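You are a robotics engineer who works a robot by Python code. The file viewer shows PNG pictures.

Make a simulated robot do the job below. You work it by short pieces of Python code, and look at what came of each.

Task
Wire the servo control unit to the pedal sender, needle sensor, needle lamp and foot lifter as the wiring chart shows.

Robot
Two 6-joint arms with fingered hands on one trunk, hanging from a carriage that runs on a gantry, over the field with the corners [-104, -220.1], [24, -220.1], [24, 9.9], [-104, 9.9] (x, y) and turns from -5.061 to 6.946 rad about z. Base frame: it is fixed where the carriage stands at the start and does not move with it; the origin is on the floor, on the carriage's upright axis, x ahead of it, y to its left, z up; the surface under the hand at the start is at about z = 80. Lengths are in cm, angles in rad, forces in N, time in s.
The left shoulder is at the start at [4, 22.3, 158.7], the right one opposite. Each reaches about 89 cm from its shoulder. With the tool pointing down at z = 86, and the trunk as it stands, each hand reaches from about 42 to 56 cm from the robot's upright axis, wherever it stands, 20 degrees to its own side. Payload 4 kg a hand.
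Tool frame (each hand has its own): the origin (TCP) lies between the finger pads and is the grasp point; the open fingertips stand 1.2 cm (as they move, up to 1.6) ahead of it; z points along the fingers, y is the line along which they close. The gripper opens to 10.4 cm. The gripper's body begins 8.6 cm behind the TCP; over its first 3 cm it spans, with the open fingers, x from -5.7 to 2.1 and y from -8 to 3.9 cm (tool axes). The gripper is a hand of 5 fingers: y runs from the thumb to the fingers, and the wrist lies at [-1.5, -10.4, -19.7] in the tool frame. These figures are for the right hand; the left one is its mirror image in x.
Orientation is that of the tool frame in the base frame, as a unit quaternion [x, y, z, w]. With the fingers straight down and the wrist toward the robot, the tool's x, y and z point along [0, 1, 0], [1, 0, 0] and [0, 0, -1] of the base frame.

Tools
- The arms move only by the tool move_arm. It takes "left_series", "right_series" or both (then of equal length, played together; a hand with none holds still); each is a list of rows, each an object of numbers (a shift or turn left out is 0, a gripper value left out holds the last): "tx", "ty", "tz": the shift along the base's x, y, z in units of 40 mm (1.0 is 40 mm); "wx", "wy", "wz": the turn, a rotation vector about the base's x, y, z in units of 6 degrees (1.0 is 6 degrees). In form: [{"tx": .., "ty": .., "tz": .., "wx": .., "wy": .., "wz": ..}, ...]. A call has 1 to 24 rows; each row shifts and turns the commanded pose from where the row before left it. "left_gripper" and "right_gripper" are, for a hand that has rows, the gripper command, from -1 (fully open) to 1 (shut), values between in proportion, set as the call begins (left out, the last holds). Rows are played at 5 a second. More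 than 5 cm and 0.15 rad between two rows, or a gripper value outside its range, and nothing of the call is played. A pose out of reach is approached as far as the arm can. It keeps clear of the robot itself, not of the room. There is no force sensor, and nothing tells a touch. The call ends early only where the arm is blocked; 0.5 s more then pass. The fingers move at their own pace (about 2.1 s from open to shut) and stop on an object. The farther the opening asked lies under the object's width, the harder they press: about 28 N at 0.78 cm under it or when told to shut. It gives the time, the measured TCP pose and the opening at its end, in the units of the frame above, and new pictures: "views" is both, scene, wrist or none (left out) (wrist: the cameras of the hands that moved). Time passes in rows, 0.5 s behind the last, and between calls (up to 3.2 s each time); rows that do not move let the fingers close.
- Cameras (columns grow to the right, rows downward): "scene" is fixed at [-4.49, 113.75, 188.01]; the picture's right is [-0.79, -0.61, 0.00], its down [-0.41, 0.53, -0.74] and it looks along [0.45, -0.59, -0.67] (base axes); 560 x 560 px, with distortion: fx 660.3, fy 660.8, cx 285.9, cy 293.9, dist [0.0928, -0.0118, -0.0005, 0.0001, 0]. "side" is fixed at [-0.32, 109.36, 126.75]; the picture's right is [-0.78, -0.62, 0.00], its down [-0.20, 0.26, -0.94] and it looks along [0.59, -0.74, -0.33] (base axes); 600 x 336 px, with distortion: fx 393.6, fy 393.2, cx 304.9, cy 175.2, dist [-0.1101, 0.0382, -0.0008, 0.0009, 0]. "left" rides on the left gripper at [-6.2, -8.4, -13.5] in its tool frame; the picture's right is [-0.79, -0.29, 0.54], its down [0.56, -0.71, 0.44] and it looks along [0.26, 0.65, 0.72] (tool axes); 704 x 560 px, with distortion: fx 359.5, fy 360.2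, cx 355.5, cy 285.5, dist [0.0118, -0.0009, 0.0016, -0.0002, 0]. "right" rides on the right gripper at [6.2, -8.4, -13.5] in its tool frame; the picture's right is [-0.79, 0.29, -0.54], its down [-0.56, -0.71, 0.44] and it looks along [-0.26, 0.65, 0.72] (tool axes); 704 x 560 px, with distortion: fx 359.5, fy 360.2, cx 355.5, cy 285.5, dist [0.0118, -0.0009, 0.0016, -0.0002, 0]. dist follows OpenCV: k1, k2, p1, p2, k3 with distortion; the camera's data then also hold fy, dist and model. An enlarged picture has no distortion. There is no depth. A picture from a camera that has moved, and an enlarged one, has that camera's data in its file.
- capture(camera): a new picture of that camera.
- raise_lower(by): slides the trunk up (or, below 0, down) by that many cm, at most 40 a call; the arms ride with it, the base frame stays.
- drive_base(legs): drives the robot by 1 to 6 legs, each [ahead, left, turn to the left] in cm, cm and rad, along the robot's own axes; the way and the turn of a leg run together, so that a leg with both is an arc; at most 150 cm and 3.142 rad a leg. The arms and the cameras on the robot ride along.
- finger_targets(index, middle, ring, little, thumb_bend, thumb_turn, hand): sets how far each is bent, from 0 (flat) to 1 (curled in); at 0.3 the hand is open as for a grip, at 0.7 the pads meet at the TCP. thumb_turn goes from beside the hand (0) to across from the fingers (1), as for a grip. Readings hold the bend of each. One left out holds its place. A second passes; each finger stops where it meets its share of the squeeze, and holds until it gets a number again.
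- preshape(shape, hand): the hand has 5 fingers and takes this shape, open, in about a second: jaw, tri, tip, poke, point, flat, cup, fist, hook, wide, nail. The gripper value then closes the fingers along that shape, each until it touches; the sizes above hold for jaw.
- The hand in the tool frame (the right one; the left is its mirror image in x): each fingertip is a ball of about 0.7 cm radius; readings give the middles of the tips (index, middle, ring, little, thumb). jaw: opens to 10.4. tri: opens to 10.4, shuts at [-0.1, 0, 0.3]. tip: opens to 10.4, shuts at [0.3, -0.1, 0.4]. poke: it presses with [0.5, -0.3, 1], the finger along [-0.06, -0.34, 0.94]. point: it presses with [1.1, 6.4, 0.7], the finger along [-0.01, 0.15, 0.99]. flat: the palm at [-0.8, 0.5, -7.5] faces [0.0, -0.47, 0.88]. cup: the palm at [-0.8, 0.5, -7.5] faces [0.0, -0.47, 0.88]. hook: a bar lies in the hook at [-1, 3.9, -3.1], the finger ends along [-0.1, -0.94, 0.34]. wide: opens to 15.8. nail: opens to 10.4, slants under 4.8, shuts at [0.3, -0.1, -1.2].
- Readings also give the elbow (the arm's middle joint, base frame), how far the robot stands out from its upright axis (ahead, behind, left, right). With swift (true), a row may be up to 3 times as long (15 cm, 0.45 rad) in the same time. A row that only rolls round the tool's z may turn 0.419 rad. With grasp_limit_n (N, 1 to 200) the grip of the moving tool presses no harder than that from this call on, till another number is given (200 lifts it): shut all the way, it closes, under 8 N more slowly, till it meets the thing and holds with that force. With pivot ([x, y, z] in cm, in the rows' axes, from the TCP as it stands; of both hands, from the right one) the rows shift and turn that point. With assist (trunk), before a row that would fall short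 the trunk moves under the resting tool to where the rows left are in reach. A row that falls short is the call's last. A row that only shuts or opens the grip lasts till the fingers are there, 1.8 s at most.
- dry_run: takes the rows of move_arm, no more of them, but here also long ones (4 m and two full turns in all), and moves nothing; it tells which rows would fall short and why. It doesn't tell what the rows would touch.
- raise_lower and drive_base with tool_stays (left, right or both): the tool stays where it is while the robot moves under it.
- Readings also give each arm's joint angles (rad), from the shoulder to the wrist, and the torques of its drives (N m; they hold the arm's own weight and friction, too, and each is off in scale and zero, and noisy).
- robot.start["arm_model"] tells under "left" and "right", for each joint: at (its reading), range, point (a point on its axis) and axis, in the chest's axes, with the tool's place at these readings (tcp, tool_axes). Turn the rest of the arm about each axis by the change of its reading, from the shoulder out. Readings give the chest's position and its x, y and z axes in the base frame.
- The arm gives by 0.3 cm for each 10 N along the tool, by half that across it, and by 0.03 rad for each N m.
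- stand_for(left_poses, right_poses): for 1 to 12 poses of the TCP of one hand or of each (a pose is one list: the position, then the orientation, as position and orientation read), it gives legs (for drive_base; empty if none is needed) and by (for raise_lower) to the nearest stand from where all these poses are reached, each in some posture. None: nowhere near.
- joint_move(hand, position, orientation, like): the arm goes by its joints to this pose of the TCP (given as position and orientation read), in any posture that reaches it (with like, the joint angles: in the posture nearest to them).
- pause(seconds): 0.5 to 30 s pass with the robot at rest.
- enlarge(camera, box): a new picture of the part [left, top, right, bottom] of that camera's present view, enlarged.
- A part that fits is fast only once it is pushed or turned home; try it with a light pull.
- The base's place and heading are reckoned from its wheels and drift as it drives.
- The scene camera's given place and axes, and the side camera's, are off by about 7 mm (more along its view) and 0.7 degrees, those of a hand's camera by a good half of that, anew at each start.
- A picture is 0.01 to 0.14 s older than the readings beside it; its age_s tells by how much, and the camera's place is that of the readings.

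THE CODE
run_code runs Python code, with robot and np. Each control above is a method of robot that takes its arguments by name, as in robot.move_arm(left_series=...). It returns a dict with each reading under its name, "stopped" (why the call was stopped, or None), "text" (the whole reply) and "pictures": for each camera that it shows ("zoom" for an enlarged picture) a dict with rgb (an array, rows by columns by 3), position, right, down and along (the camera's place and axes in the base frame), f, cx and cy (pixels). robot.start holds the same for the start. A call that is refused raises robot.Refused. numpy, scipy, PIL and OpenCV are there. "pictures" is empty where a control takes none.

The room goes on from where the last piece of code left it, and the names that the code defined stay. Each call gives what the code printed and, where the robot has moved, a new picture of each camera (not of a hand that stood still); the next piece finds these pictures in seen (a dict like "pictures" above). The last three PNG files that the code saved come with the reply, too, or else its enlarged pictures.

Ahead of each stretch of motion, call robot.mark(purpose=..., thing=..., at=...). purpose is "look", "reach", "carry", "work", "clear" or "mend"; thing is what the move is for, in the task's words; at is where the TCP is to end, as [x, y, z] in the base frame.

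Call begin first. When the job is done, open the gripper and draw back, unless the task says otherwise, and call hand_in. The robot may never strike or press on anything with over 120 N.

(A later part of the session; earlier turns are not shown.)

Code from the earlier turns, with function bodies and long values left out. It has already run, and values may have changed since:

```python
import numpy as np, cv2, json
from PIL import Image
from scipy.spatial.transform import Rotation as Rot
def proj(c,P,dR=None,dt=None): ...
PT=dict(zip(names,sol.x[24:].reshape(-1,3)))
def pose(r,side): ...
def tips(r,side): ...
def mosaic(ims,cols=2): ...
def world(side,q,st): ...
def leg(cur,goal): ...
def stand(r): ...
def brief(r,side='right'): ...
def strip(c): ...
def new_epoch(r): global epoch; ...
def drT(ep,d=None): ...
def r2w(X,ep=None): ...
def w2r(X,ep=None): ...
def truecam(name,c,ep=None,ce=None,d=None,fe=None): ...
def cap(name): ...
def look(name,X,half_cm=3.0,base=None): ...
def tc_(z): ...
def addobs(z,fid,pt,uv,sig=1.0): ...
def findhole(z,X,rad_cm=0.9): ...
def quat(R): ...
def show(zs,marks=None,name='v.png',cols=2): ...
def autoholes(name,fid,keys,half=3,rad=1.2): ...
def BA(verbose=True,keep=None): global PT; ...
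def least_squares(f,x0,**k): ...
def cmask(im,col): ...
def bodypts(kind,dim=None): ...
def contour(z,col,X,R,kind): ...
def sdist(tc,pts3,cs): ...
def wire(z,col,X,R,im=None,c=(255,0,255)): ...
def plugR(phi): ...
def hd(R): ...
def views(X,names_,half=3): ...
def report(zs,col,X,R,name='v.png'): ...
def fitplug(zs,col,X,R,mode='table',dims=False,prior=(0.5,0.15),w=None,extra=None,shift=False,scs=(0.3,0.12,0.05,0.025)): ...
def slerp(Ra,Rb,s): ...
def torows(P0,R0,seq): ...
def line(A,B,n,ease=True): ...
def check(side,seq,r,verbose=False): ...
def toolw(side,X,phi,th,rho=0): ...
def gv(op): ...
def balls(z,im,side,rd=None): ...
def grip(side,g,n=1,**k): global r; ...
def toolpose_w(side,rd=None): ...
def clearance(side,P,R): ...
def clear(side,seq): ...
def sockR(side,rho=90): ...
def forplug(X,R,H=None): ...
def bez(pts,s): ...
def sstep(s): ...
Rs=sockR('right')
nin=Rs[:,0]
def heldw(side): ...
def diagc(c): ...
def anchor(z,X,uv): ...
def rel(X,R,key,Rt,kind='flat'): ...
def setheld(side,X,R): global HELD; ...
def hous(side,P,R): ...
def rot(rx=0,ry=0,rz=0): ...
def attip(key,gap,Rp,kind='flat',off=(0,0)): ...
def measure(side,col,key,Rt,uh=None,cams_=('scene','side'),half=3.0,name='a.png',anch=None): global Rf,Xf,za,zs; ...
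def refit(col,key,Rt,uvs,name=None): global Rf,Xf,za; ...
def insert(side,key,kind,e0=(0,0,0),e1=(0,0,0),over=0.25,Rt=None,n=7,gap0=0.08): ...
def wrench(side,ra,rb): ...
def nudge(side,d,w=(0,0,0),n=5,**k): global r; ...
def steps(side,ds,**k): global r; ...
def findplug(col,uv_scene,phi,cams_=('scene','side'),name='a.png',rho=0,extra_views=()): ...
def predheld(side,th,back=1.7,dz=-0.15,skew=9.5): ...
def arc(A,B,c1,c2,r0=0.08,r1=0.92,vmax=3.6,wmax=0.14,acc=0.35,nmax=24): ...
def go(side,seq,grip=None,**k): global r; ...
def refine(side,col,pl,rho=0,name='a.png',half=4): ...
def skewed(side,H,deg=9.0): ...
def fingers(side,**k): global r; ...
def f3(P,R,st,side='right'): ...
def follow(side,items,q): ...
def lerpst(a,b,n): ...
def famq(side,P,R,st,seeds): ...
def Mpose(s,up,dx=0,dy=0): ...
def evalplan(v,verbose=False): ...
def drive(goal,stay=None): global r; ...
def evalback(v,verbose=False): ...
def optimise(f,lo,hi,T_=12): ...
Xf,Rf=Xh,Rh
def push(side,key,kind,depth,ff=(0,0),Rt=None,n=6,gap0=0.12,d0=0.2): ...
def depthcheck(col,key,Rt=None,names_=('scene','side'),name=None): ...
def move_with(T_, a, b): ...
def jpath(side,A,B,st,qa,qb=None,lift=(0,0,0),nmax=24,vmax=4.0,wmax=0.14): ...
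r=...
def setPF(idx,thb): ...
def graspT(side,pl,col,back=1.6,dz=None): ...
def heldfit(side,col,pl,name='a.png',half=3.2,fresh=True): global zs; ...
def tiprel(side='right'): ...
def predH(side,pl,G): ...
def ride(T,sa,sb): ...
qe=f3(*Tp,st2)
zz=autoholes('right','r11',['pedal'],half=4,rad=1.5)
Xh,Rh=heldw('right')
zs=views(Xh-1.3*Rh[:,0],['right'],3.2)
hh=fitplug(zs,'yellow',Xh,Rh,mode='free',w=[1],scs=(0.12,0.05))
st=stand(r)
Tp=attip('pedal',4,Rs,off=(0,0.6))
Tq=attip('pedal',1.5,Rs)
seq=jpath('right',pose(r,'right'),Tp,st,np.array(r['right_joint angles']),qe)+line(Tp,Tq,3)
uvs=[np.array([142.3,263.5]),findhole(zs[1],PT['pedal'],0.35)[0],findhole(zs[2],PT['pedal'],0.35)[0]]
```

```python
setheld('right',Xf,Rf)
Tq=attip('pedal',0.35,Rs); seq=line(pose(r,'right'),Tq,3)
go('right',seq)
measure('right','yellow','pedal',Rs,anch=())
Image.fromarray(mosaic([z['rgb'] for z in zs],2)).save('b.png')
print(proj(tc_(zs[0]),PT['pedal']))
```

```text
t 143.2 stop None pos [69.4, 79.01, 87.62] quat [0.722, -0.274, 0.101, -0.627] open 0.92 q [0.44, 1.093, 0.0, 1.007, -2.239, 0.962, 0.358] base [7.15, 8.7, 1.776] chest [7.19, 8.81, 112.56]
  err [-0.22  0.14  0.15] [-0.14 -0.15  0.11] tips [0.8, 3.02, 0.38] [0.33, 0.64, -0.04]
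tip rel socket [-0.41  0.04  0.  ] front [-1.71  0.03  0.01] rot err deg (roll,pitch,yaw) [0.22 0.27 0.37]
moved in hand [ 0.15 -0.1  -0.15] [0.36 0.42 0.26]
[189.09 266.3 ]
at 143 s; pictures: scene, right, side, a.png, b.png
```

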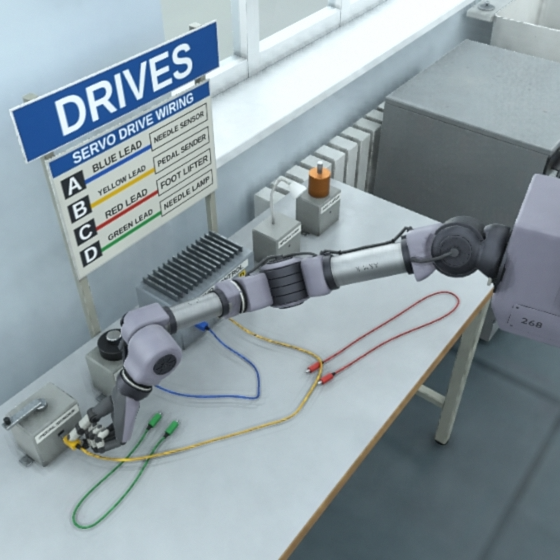

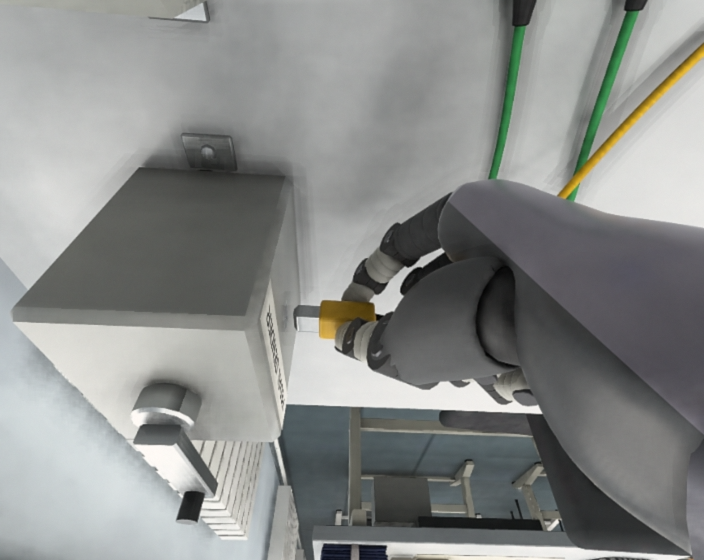

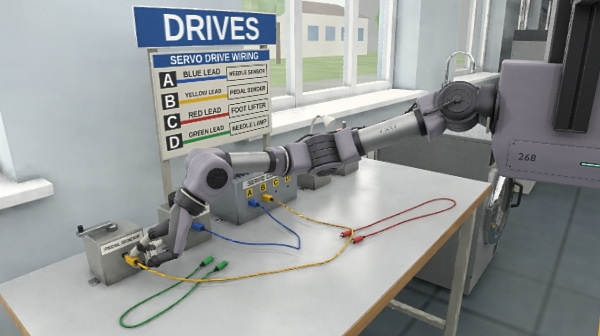

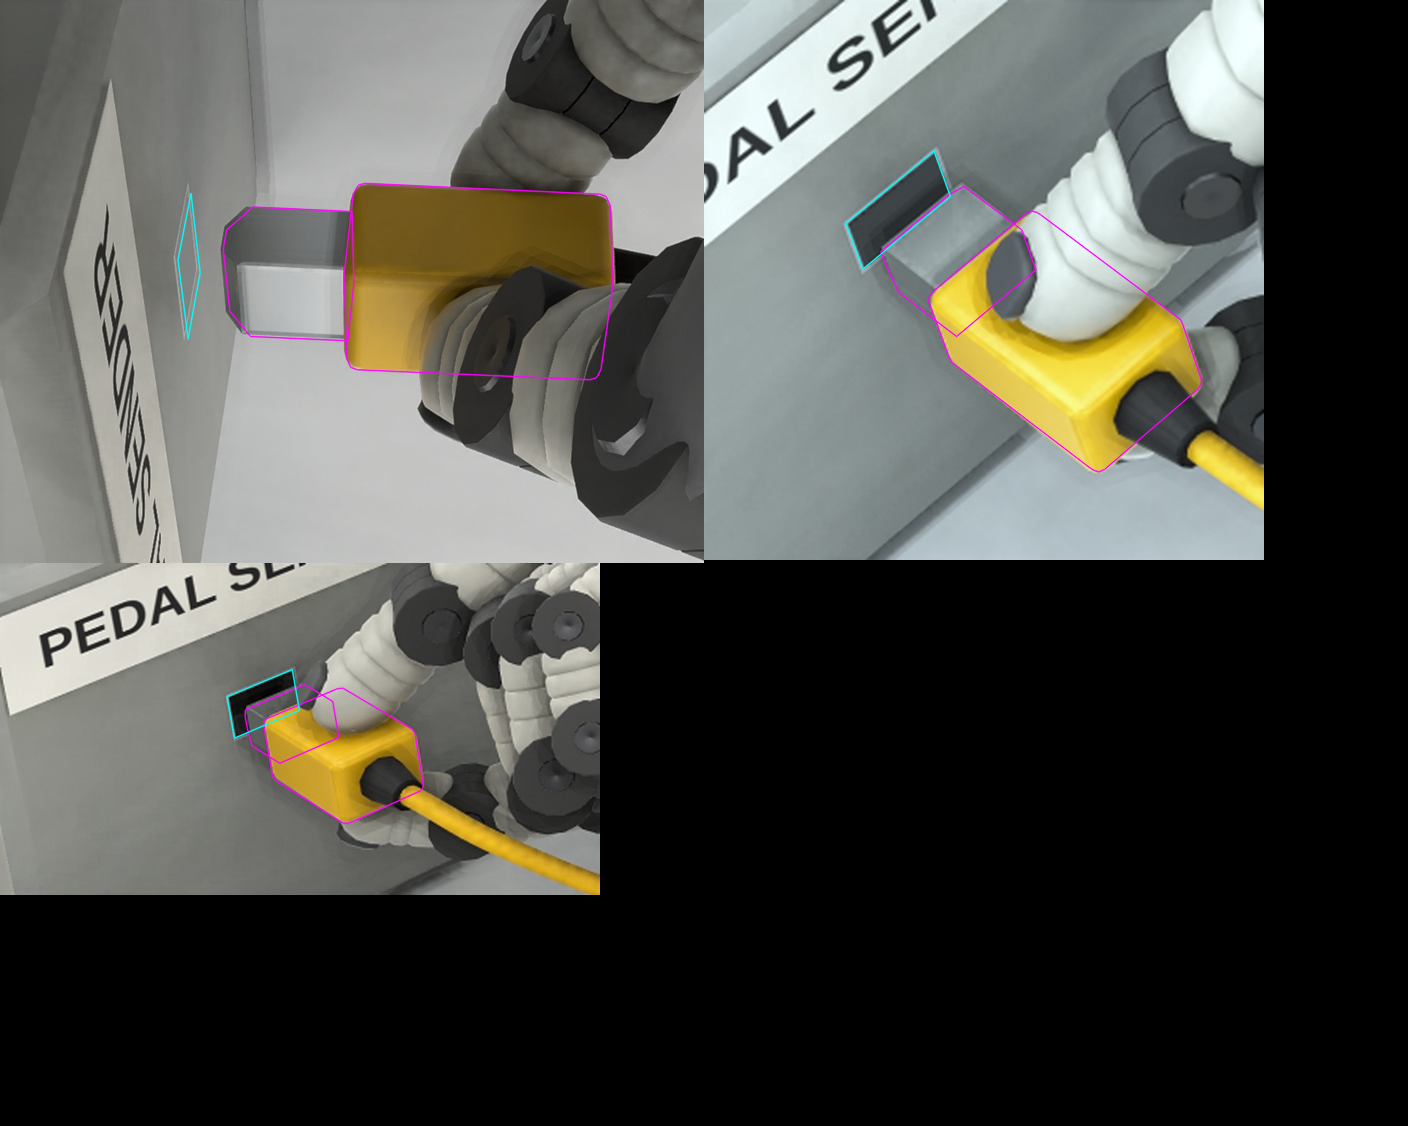

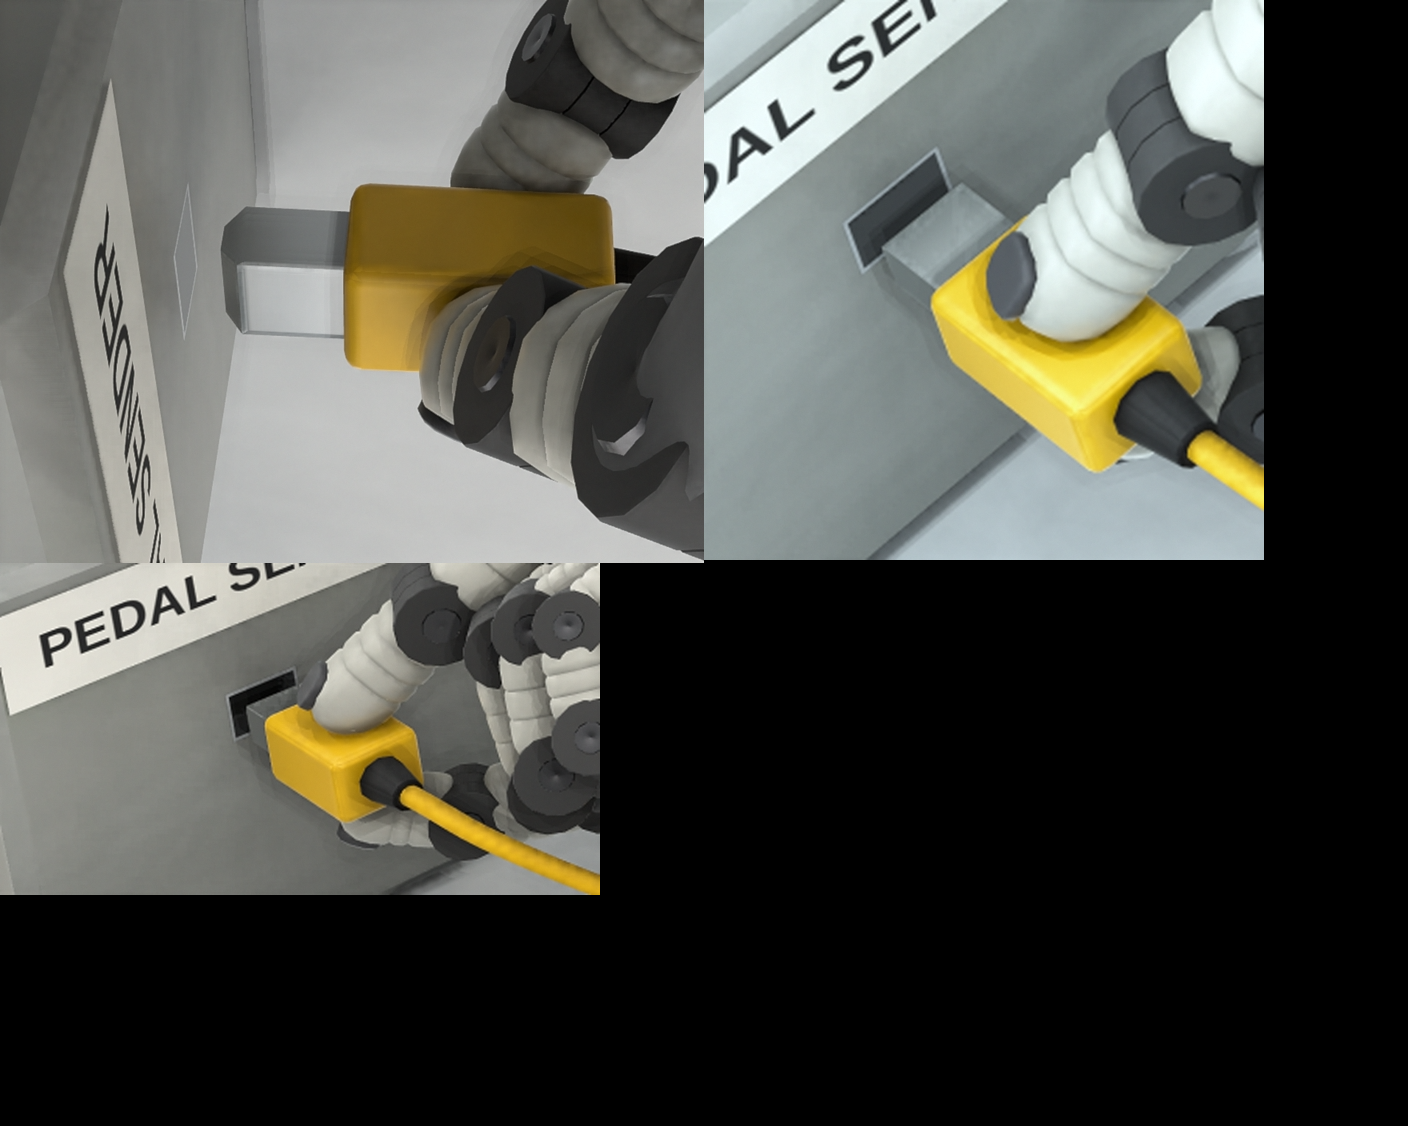

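```python
robot.mark(purpose='work',thing='push yellow plug into the pedal sender',at=[71.3,79.0,87.6])
r0=r
steps('right',[((0.35,-0.04,0),1),((0.5,0,0.02),2),((1.0,-0.06,0.1),3),((0.55,-0.06,0.07),2)])
wrench('right',r,r0)
zz=depthcheck('yellow','pedal',name='a.png')
print(r2w(tips(r,'right'))[[0,4]]-PT['pedal'])
```

```text
t 145.3 stop None pos [71.5, 78.88, 87.75] quat [0.722, -0.276, 0.097, -0.627] open 0.76 q [0.475, 1.098, 0.0, 0.918, -2.192, 0.942, 0.265] base [7.15, 8.7, 1.776] chest [7.06, 8.92, 112.58]
  tips [0.8, 3.02, 0.38] [0.43, 0.94, -0.07]
dtau [ 0.62  5.74 -1.11 -0.78 -0.48  0.04] force by hand [ 4.58 -6.28  4.99] resid [-0.18  0.05  0.11  0.03 -0.19 -0.14]
yellow pedal front rel socket (fixed cameras) [-0.51 -0.06  0.06]
[[-1.33 -0.48 -0.76]
 [-1.28 -0.54  1.39]]
at 145 s; pictures: scene, right, side, a.png
```

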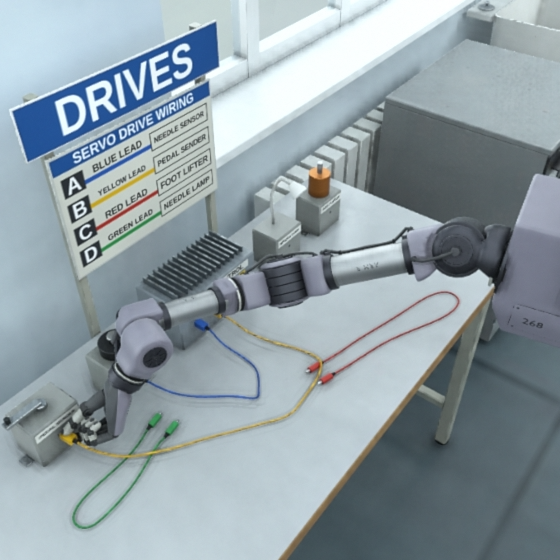

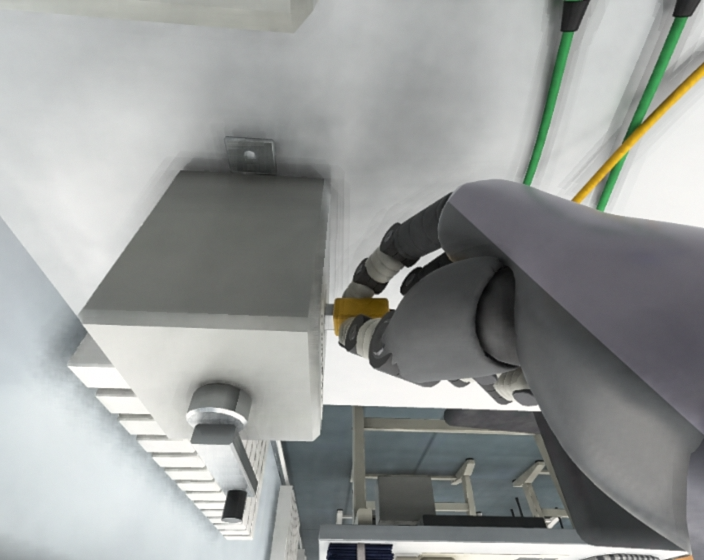

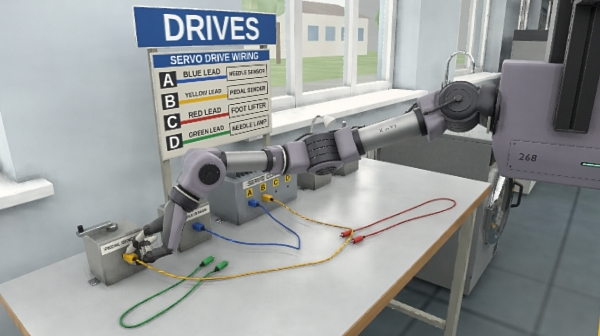

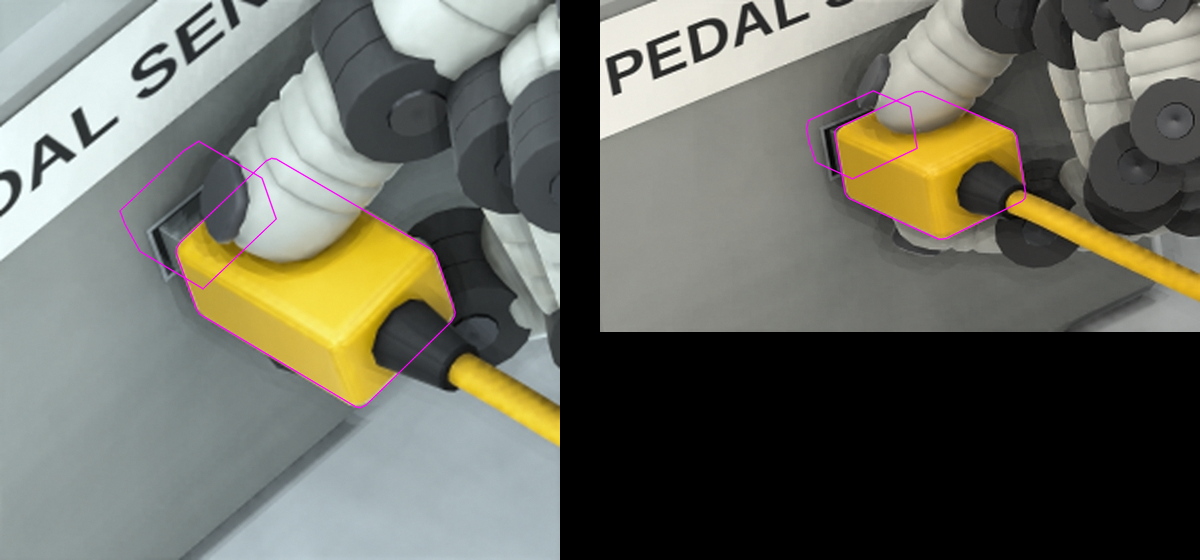

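```python
fingers('right',thumb_bend=0.665,thumb_turn=0.96)
steps('right',[((-0.6,0.1,-0.3),1),((-2.0,0.15,-0.05),3),((-0.45,0.05,0.25),1)])
zz=depthcheck('yellow','pedal'); 
print(r2w(tips(r,'right'))[[0,4]]-PT['pedal'])
zs=views(PT['pedal']-nin*3,['right','scene','side'],3); Image.fromarray(mosaic([balls(z,z['rgb'].copy(),'right') for z in zs],2)).save('a.png')
```

```text
t 146.7 None open 1.26 bend [0.49, 0.93, 0.95, 0.96, 0.73, 1.0] tips [0.88, 3.39, 0.34] [0.49, 0.65, -0.12]
t 148.2 stop None pos [68.68, 79.2, 87.6] quat [0.722, -0.275, 0.101, -0.627] open 1.97 q [0.445, 1.084, 0.0, 1.025, -2.26, 0.972, 0.379] base [7.15, 8.7, 1.776] chest [7.09, 8.91, 112.46]
  tips [0.76, 3.06, 0.31] [0.55, -0.34, 0.12]
yellow pedal front rel socket (fixed cameras) [-0.56 -0.01  0.  ]
[[-4.21 -0.21 -0.93]
 [-3.56 -0.05  2.41]]
at 148 s; pictures: scene, right, side, a.png
```

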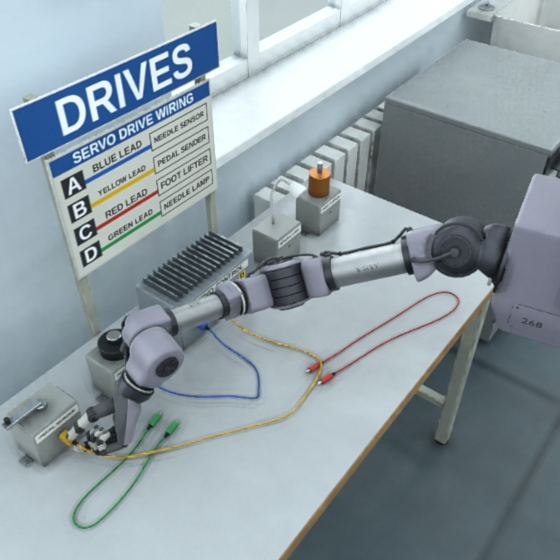

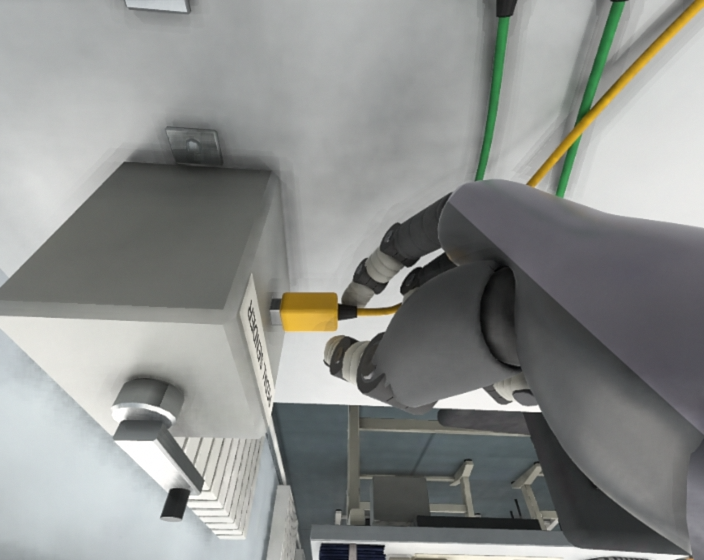

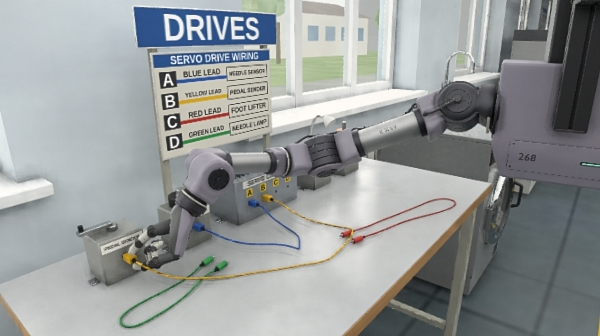

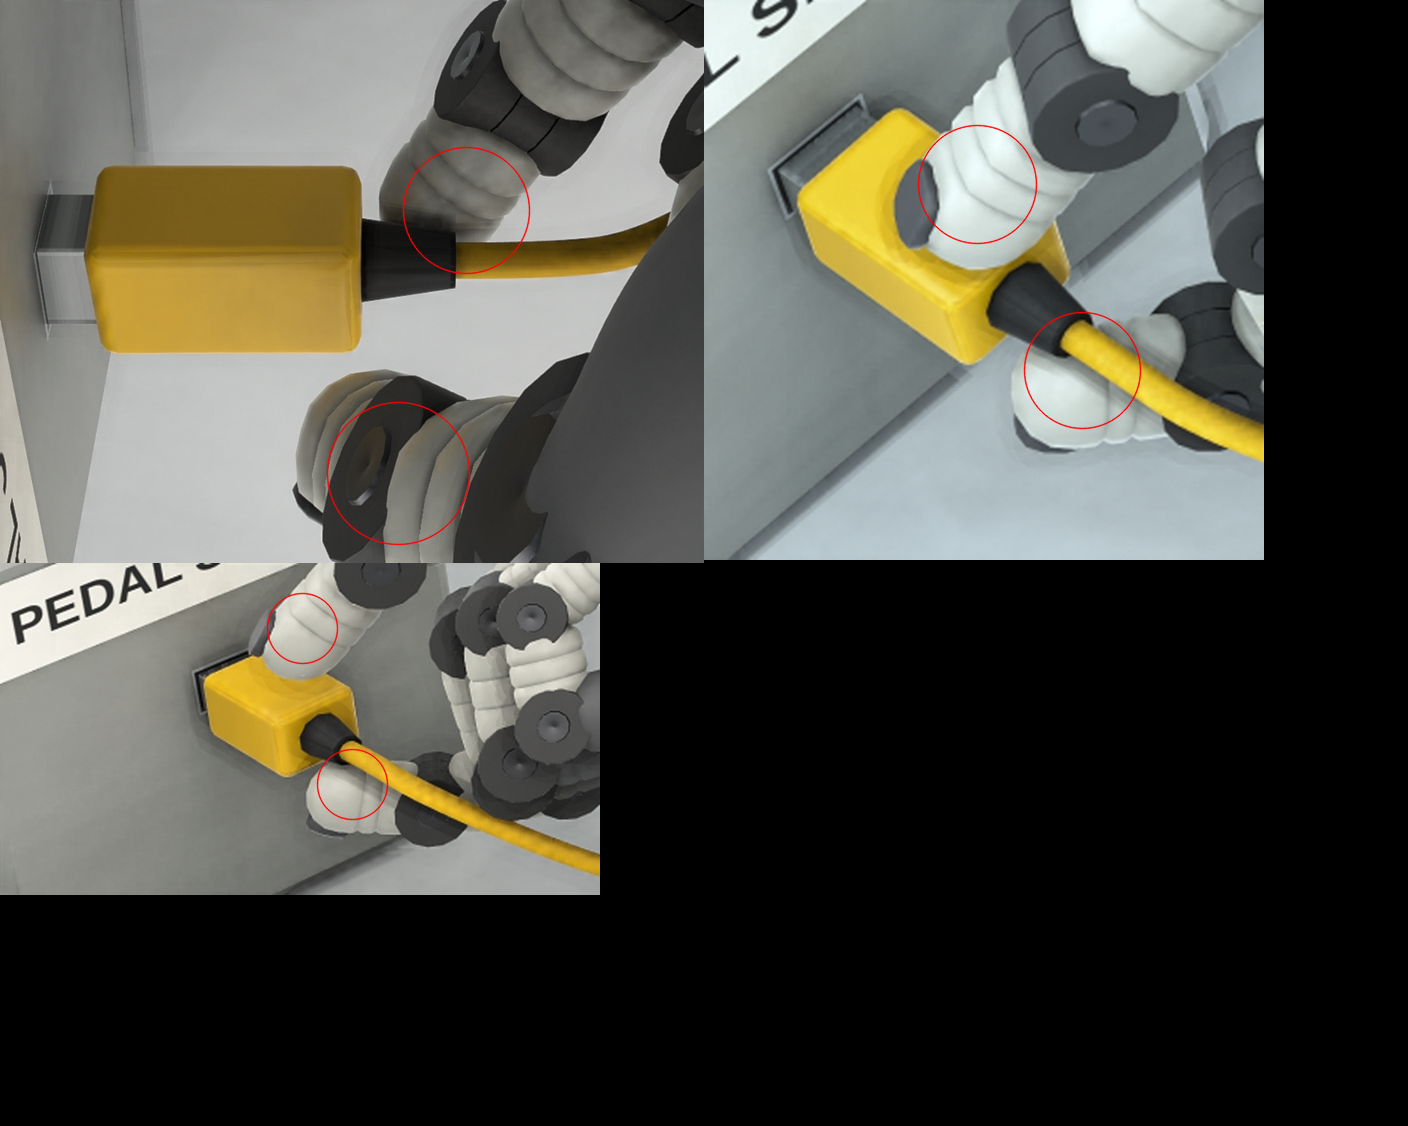

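```python
steps('right',[((-0.25,0.0,0.15),1)])
fingers('right',thumb_bend=0.765,thumb_turn=0.95)
r0=r
print(r2w(tips(r,'right'))[[0,4]]-PT['pedal'])
zs=views(PT['pedal']-nin*3,['right','scene','side'],3); Image.fromarray(mosaic([balls(z,z['rgb'].copy(),'right') for z in zs],2)).save('a.png')
```

```text
t 148.7 stop None pos [68.57, 79.16, 87.85] quat [0.722, -0.275, 0.101, -0.627] open 2.42 q [0.447, 1.084, 0.0, 1.031, -2.265, 0.979, 0.384] base [7.15, 8.7, 1.776] chest [7.09, 8.91, 112.46]
  tips [0.76, 3.06, 0.31] [0.59, -0.76, 0.26]
t 149.6 None open 1.36 bend [0.51, 0.93, 0.95, 0.96, 0.76, 0.98] tips [0.76, 3.06, 0.31] [0.77, 0.32, -0.04]
[[-4.32 -0.24 -0.66]
 [-3.74 -0.37  2.04]]
at 150 s; pictures: scene, right, side, a.png
```

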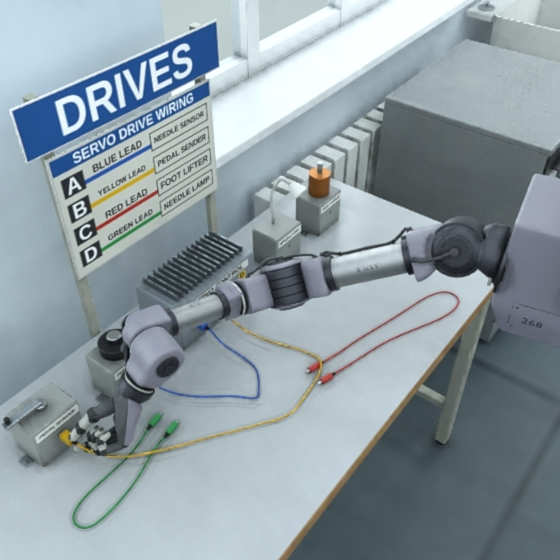

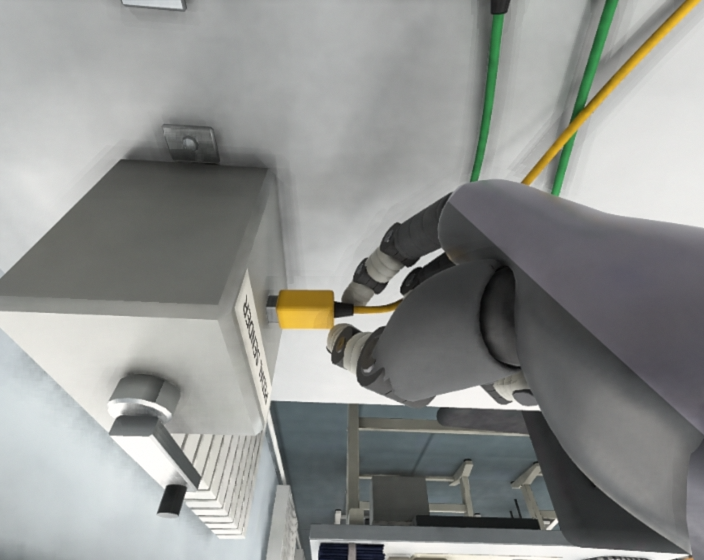

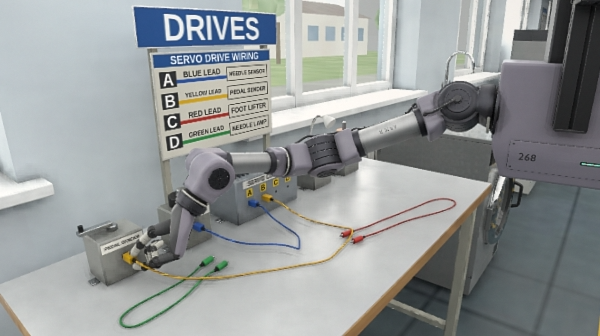

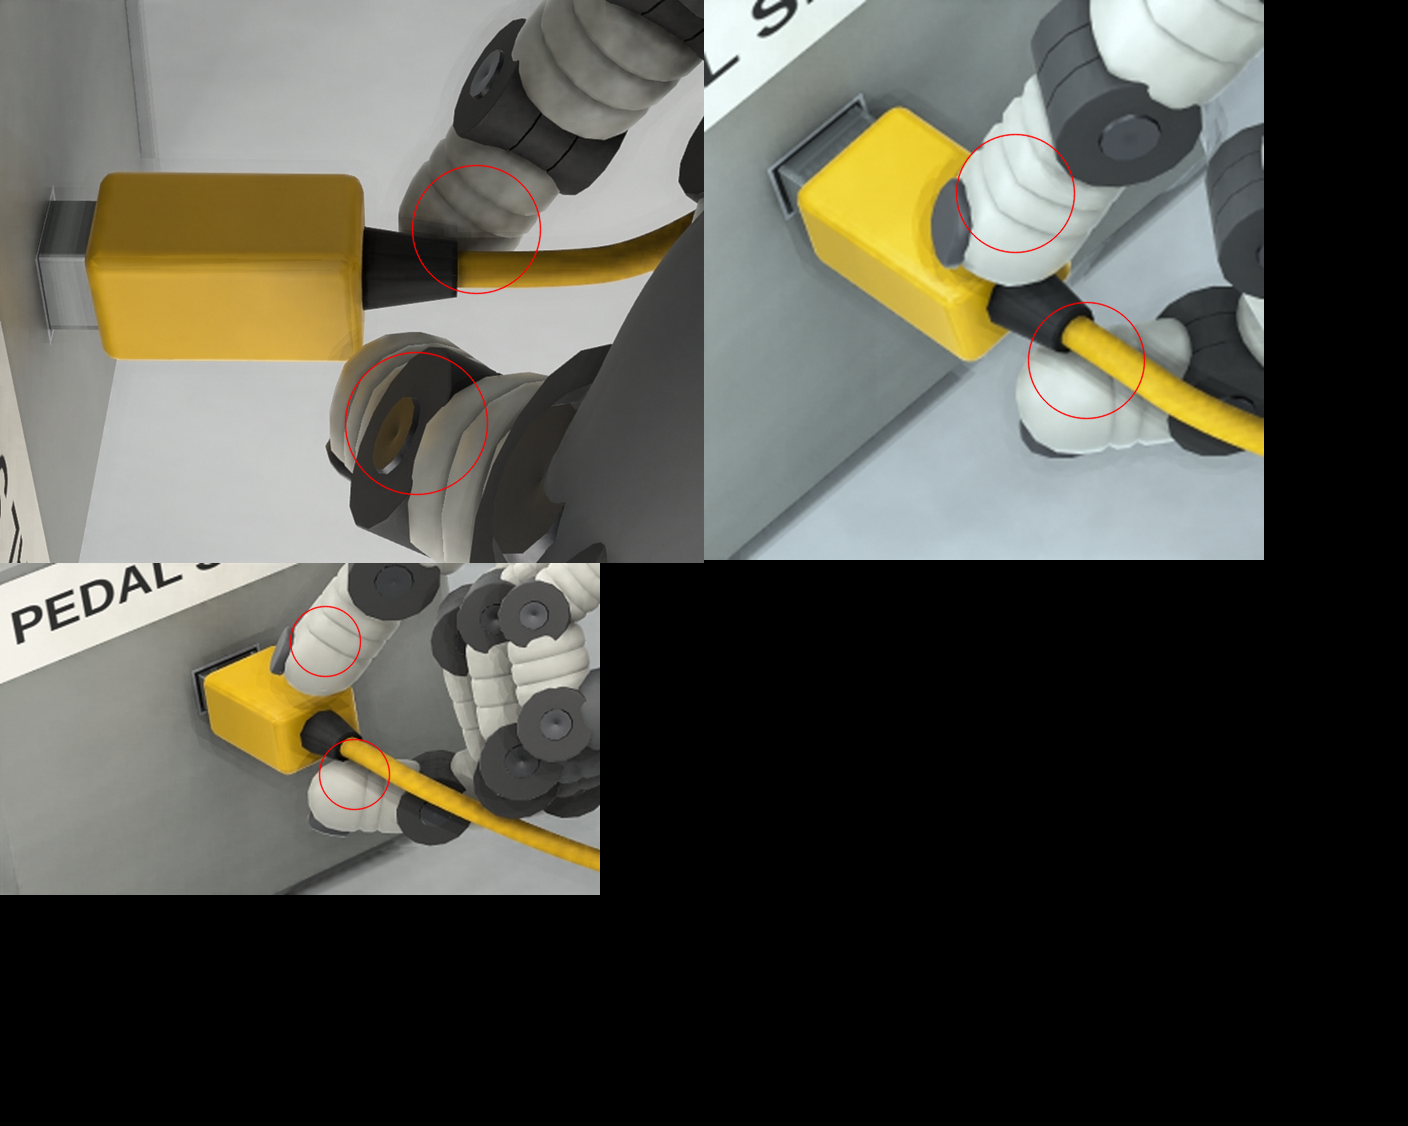

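```python
fingers('right',thumb_bend=0.825)
r0=r
print(r2w(tips(r,'right'))[[0,4]]-PT['pedal'])
zs=views(PT['pedal']-nin*3,['right','scene','side'],3); Image.fromarray(mosaic([balls(z,z['rgb'].copy(),'right') for z in zs],2)).save('a.png')
```

```text
t 150.5 None open 0.65 bend [0.51, 0.93, 0.95, 0.96, 0.81, 0.98] tips [0.76, 3.06, 0.31] [0.88, 1.31, -0.73]
[[-4.31 -0.24 -0.66]
 [-4.25 -1.08  1.2 ]]
at 151 s; pictures: scene, right, side, a.png
```

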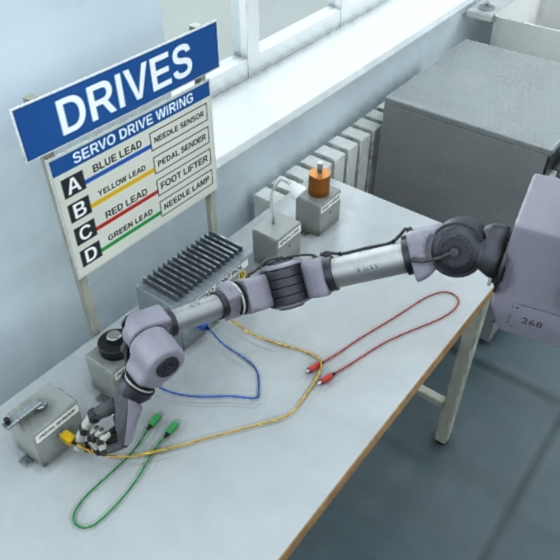

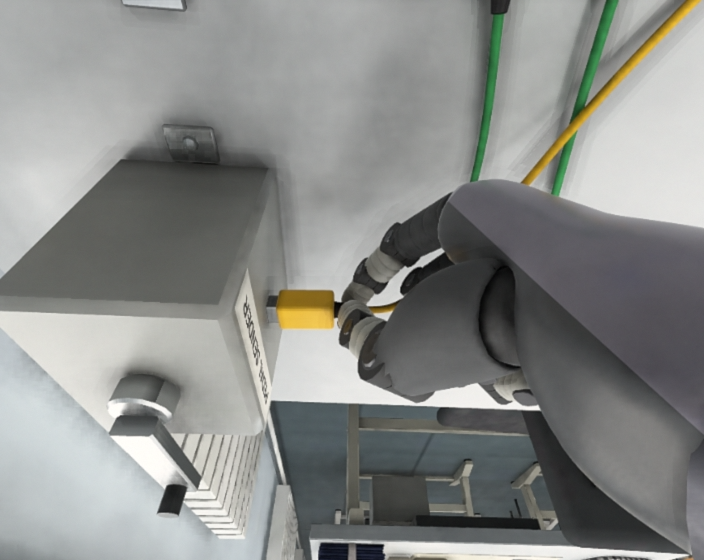

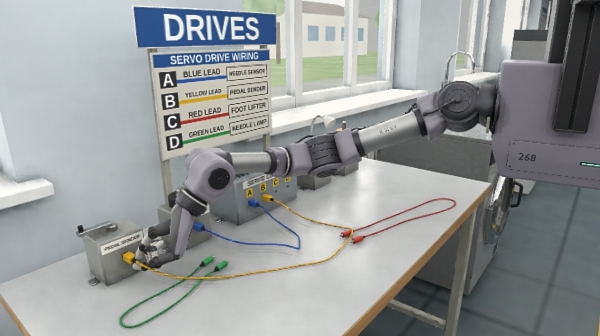

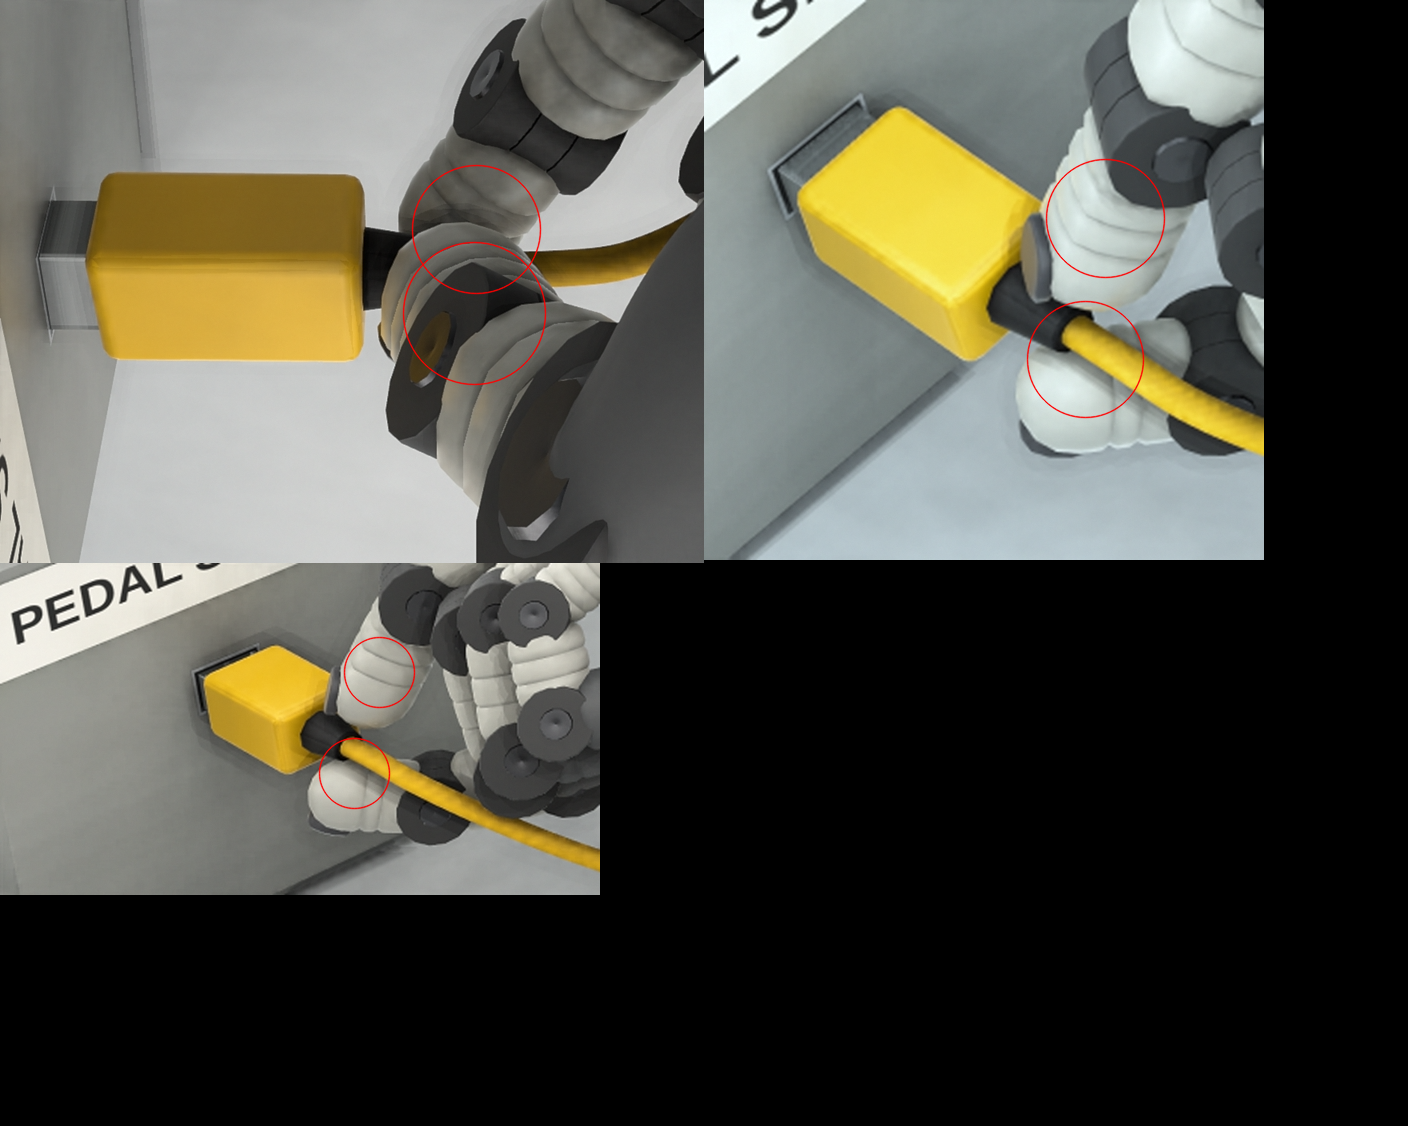

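```python
robot.mark(purpose='work',thing='press yellow plug home in the pedal sender',at=[69.6,79.2,87.9])
steps('right',[((0.2,0.15,0.08),1),((1.6,-0.1,0.15),5)])
wrench('right',r,r0)
zz=depthcheck('yellow','pedal',name='a.png')
print(r2w(tips(r,'right'))[[0,4]]-PT['pedal'])
```

```text
t 152.2 stop None pos [70.48, 79.31, 87.97] quat [0.722, -0.275, 0.101, -0.627] open 1.11 q [0.478, 1.087, 0.0, 0.958, -2.232, 0.962, 0.309] base [7.16, 8.7, 1.776] chest [7.08, 8.92, 112.46]
  tips [0.89, 3.62, 0.31] [0.8, 1.15, -0.73]
dtau [-0.14  0.99  0.14  0.13 -0.03 -0.02] force by hand [-0.59 -3.25  1.54] resid [-0.19  0.06  0.08  0.14 -0.23 -0.07]
yellow pedal front rel socket (fixed cameras) [-0.5  -0.04  0.05]
[[-2.45 -0.2  -1.12]
 [-2.37 -0.89  1.47]]
at 152 s; pictures: scene, right, side, a.png
```

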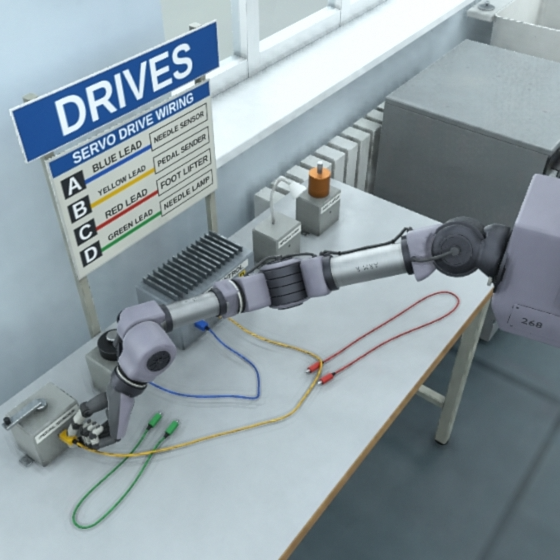

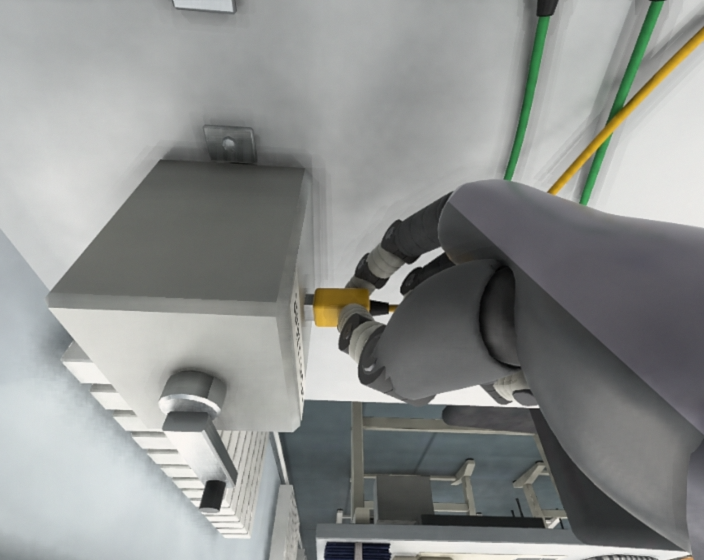

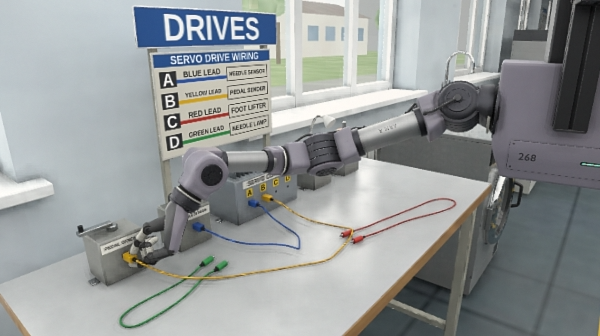

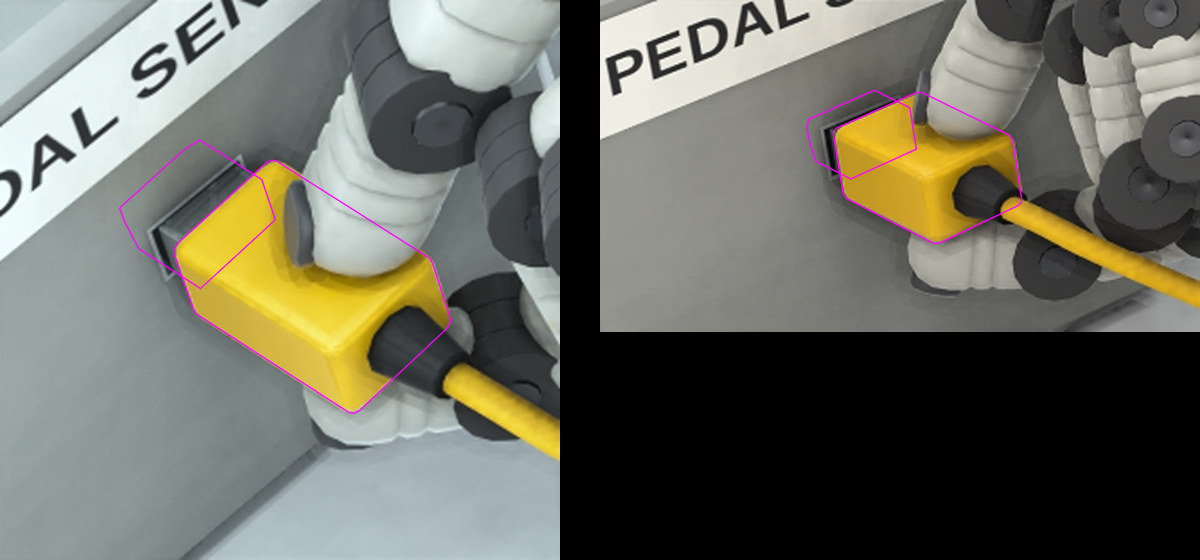

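```python
P,R=pose(r,'right'); v=R@np.array([-0.52,-2.38,0.57]); d=np.array([-2.5,0,0])-(np.array([-2.33,-0.33,-0.12])+v); print(v,d,gv(5.8))
robot.mark(purpose='mend',thing='regrip yellow plug in the pedal sender',at=[float(a) for a in P+d])
print(np.round(clearance('right',P+d,R),2),hous('right',P+d,R))
steps('right',[((0,0,0),2),(d,4)],right_gripper=gv(5.8))
print(r['right_shape'],r2w(tips(r,'right'))[[0,4]]-PT['pedal'])
zz=depthcheck('yellow','pedal')
zs=views(PT['pedal']-nin*2.5,['right','scene','side'],4.5); Image.fromarray(mosaic([balls(z,z['rgb'].copy(),'right') for z in zs],2)).save('a.png')
```

```text
[0.49 0.91 2.28] [-0.66 -0.58 -2.16] -0.11538461538461542
[2.03 2.   1.03 1.  ] (np.float64(1.84), array([71.76, 62.8 , 95.6 ]))
t 154.8 stop None pos [69.73, 78.68, 85.89] quat [0.722, -0.276, 0.101, -0.627] open 5.92 q [0.41, 1.084, 0.0, 0.99, -2.227, 0.92, 0.349] base [7.15, 8.7, 1.776] chest [7.1, 8.91, 112.46]
  tips [0.91, 3.53, 0.47] [-0.06, -3.56, 0.28]
tip [[-3.09 -0.7  -3.15]
 [-2.06  0.09  3.89]]
yellow pedal front rel socket (fixed cameras) [-0.53 -0.05  0.03]
at 157 s; pictures: scene, right, side, a.png
```

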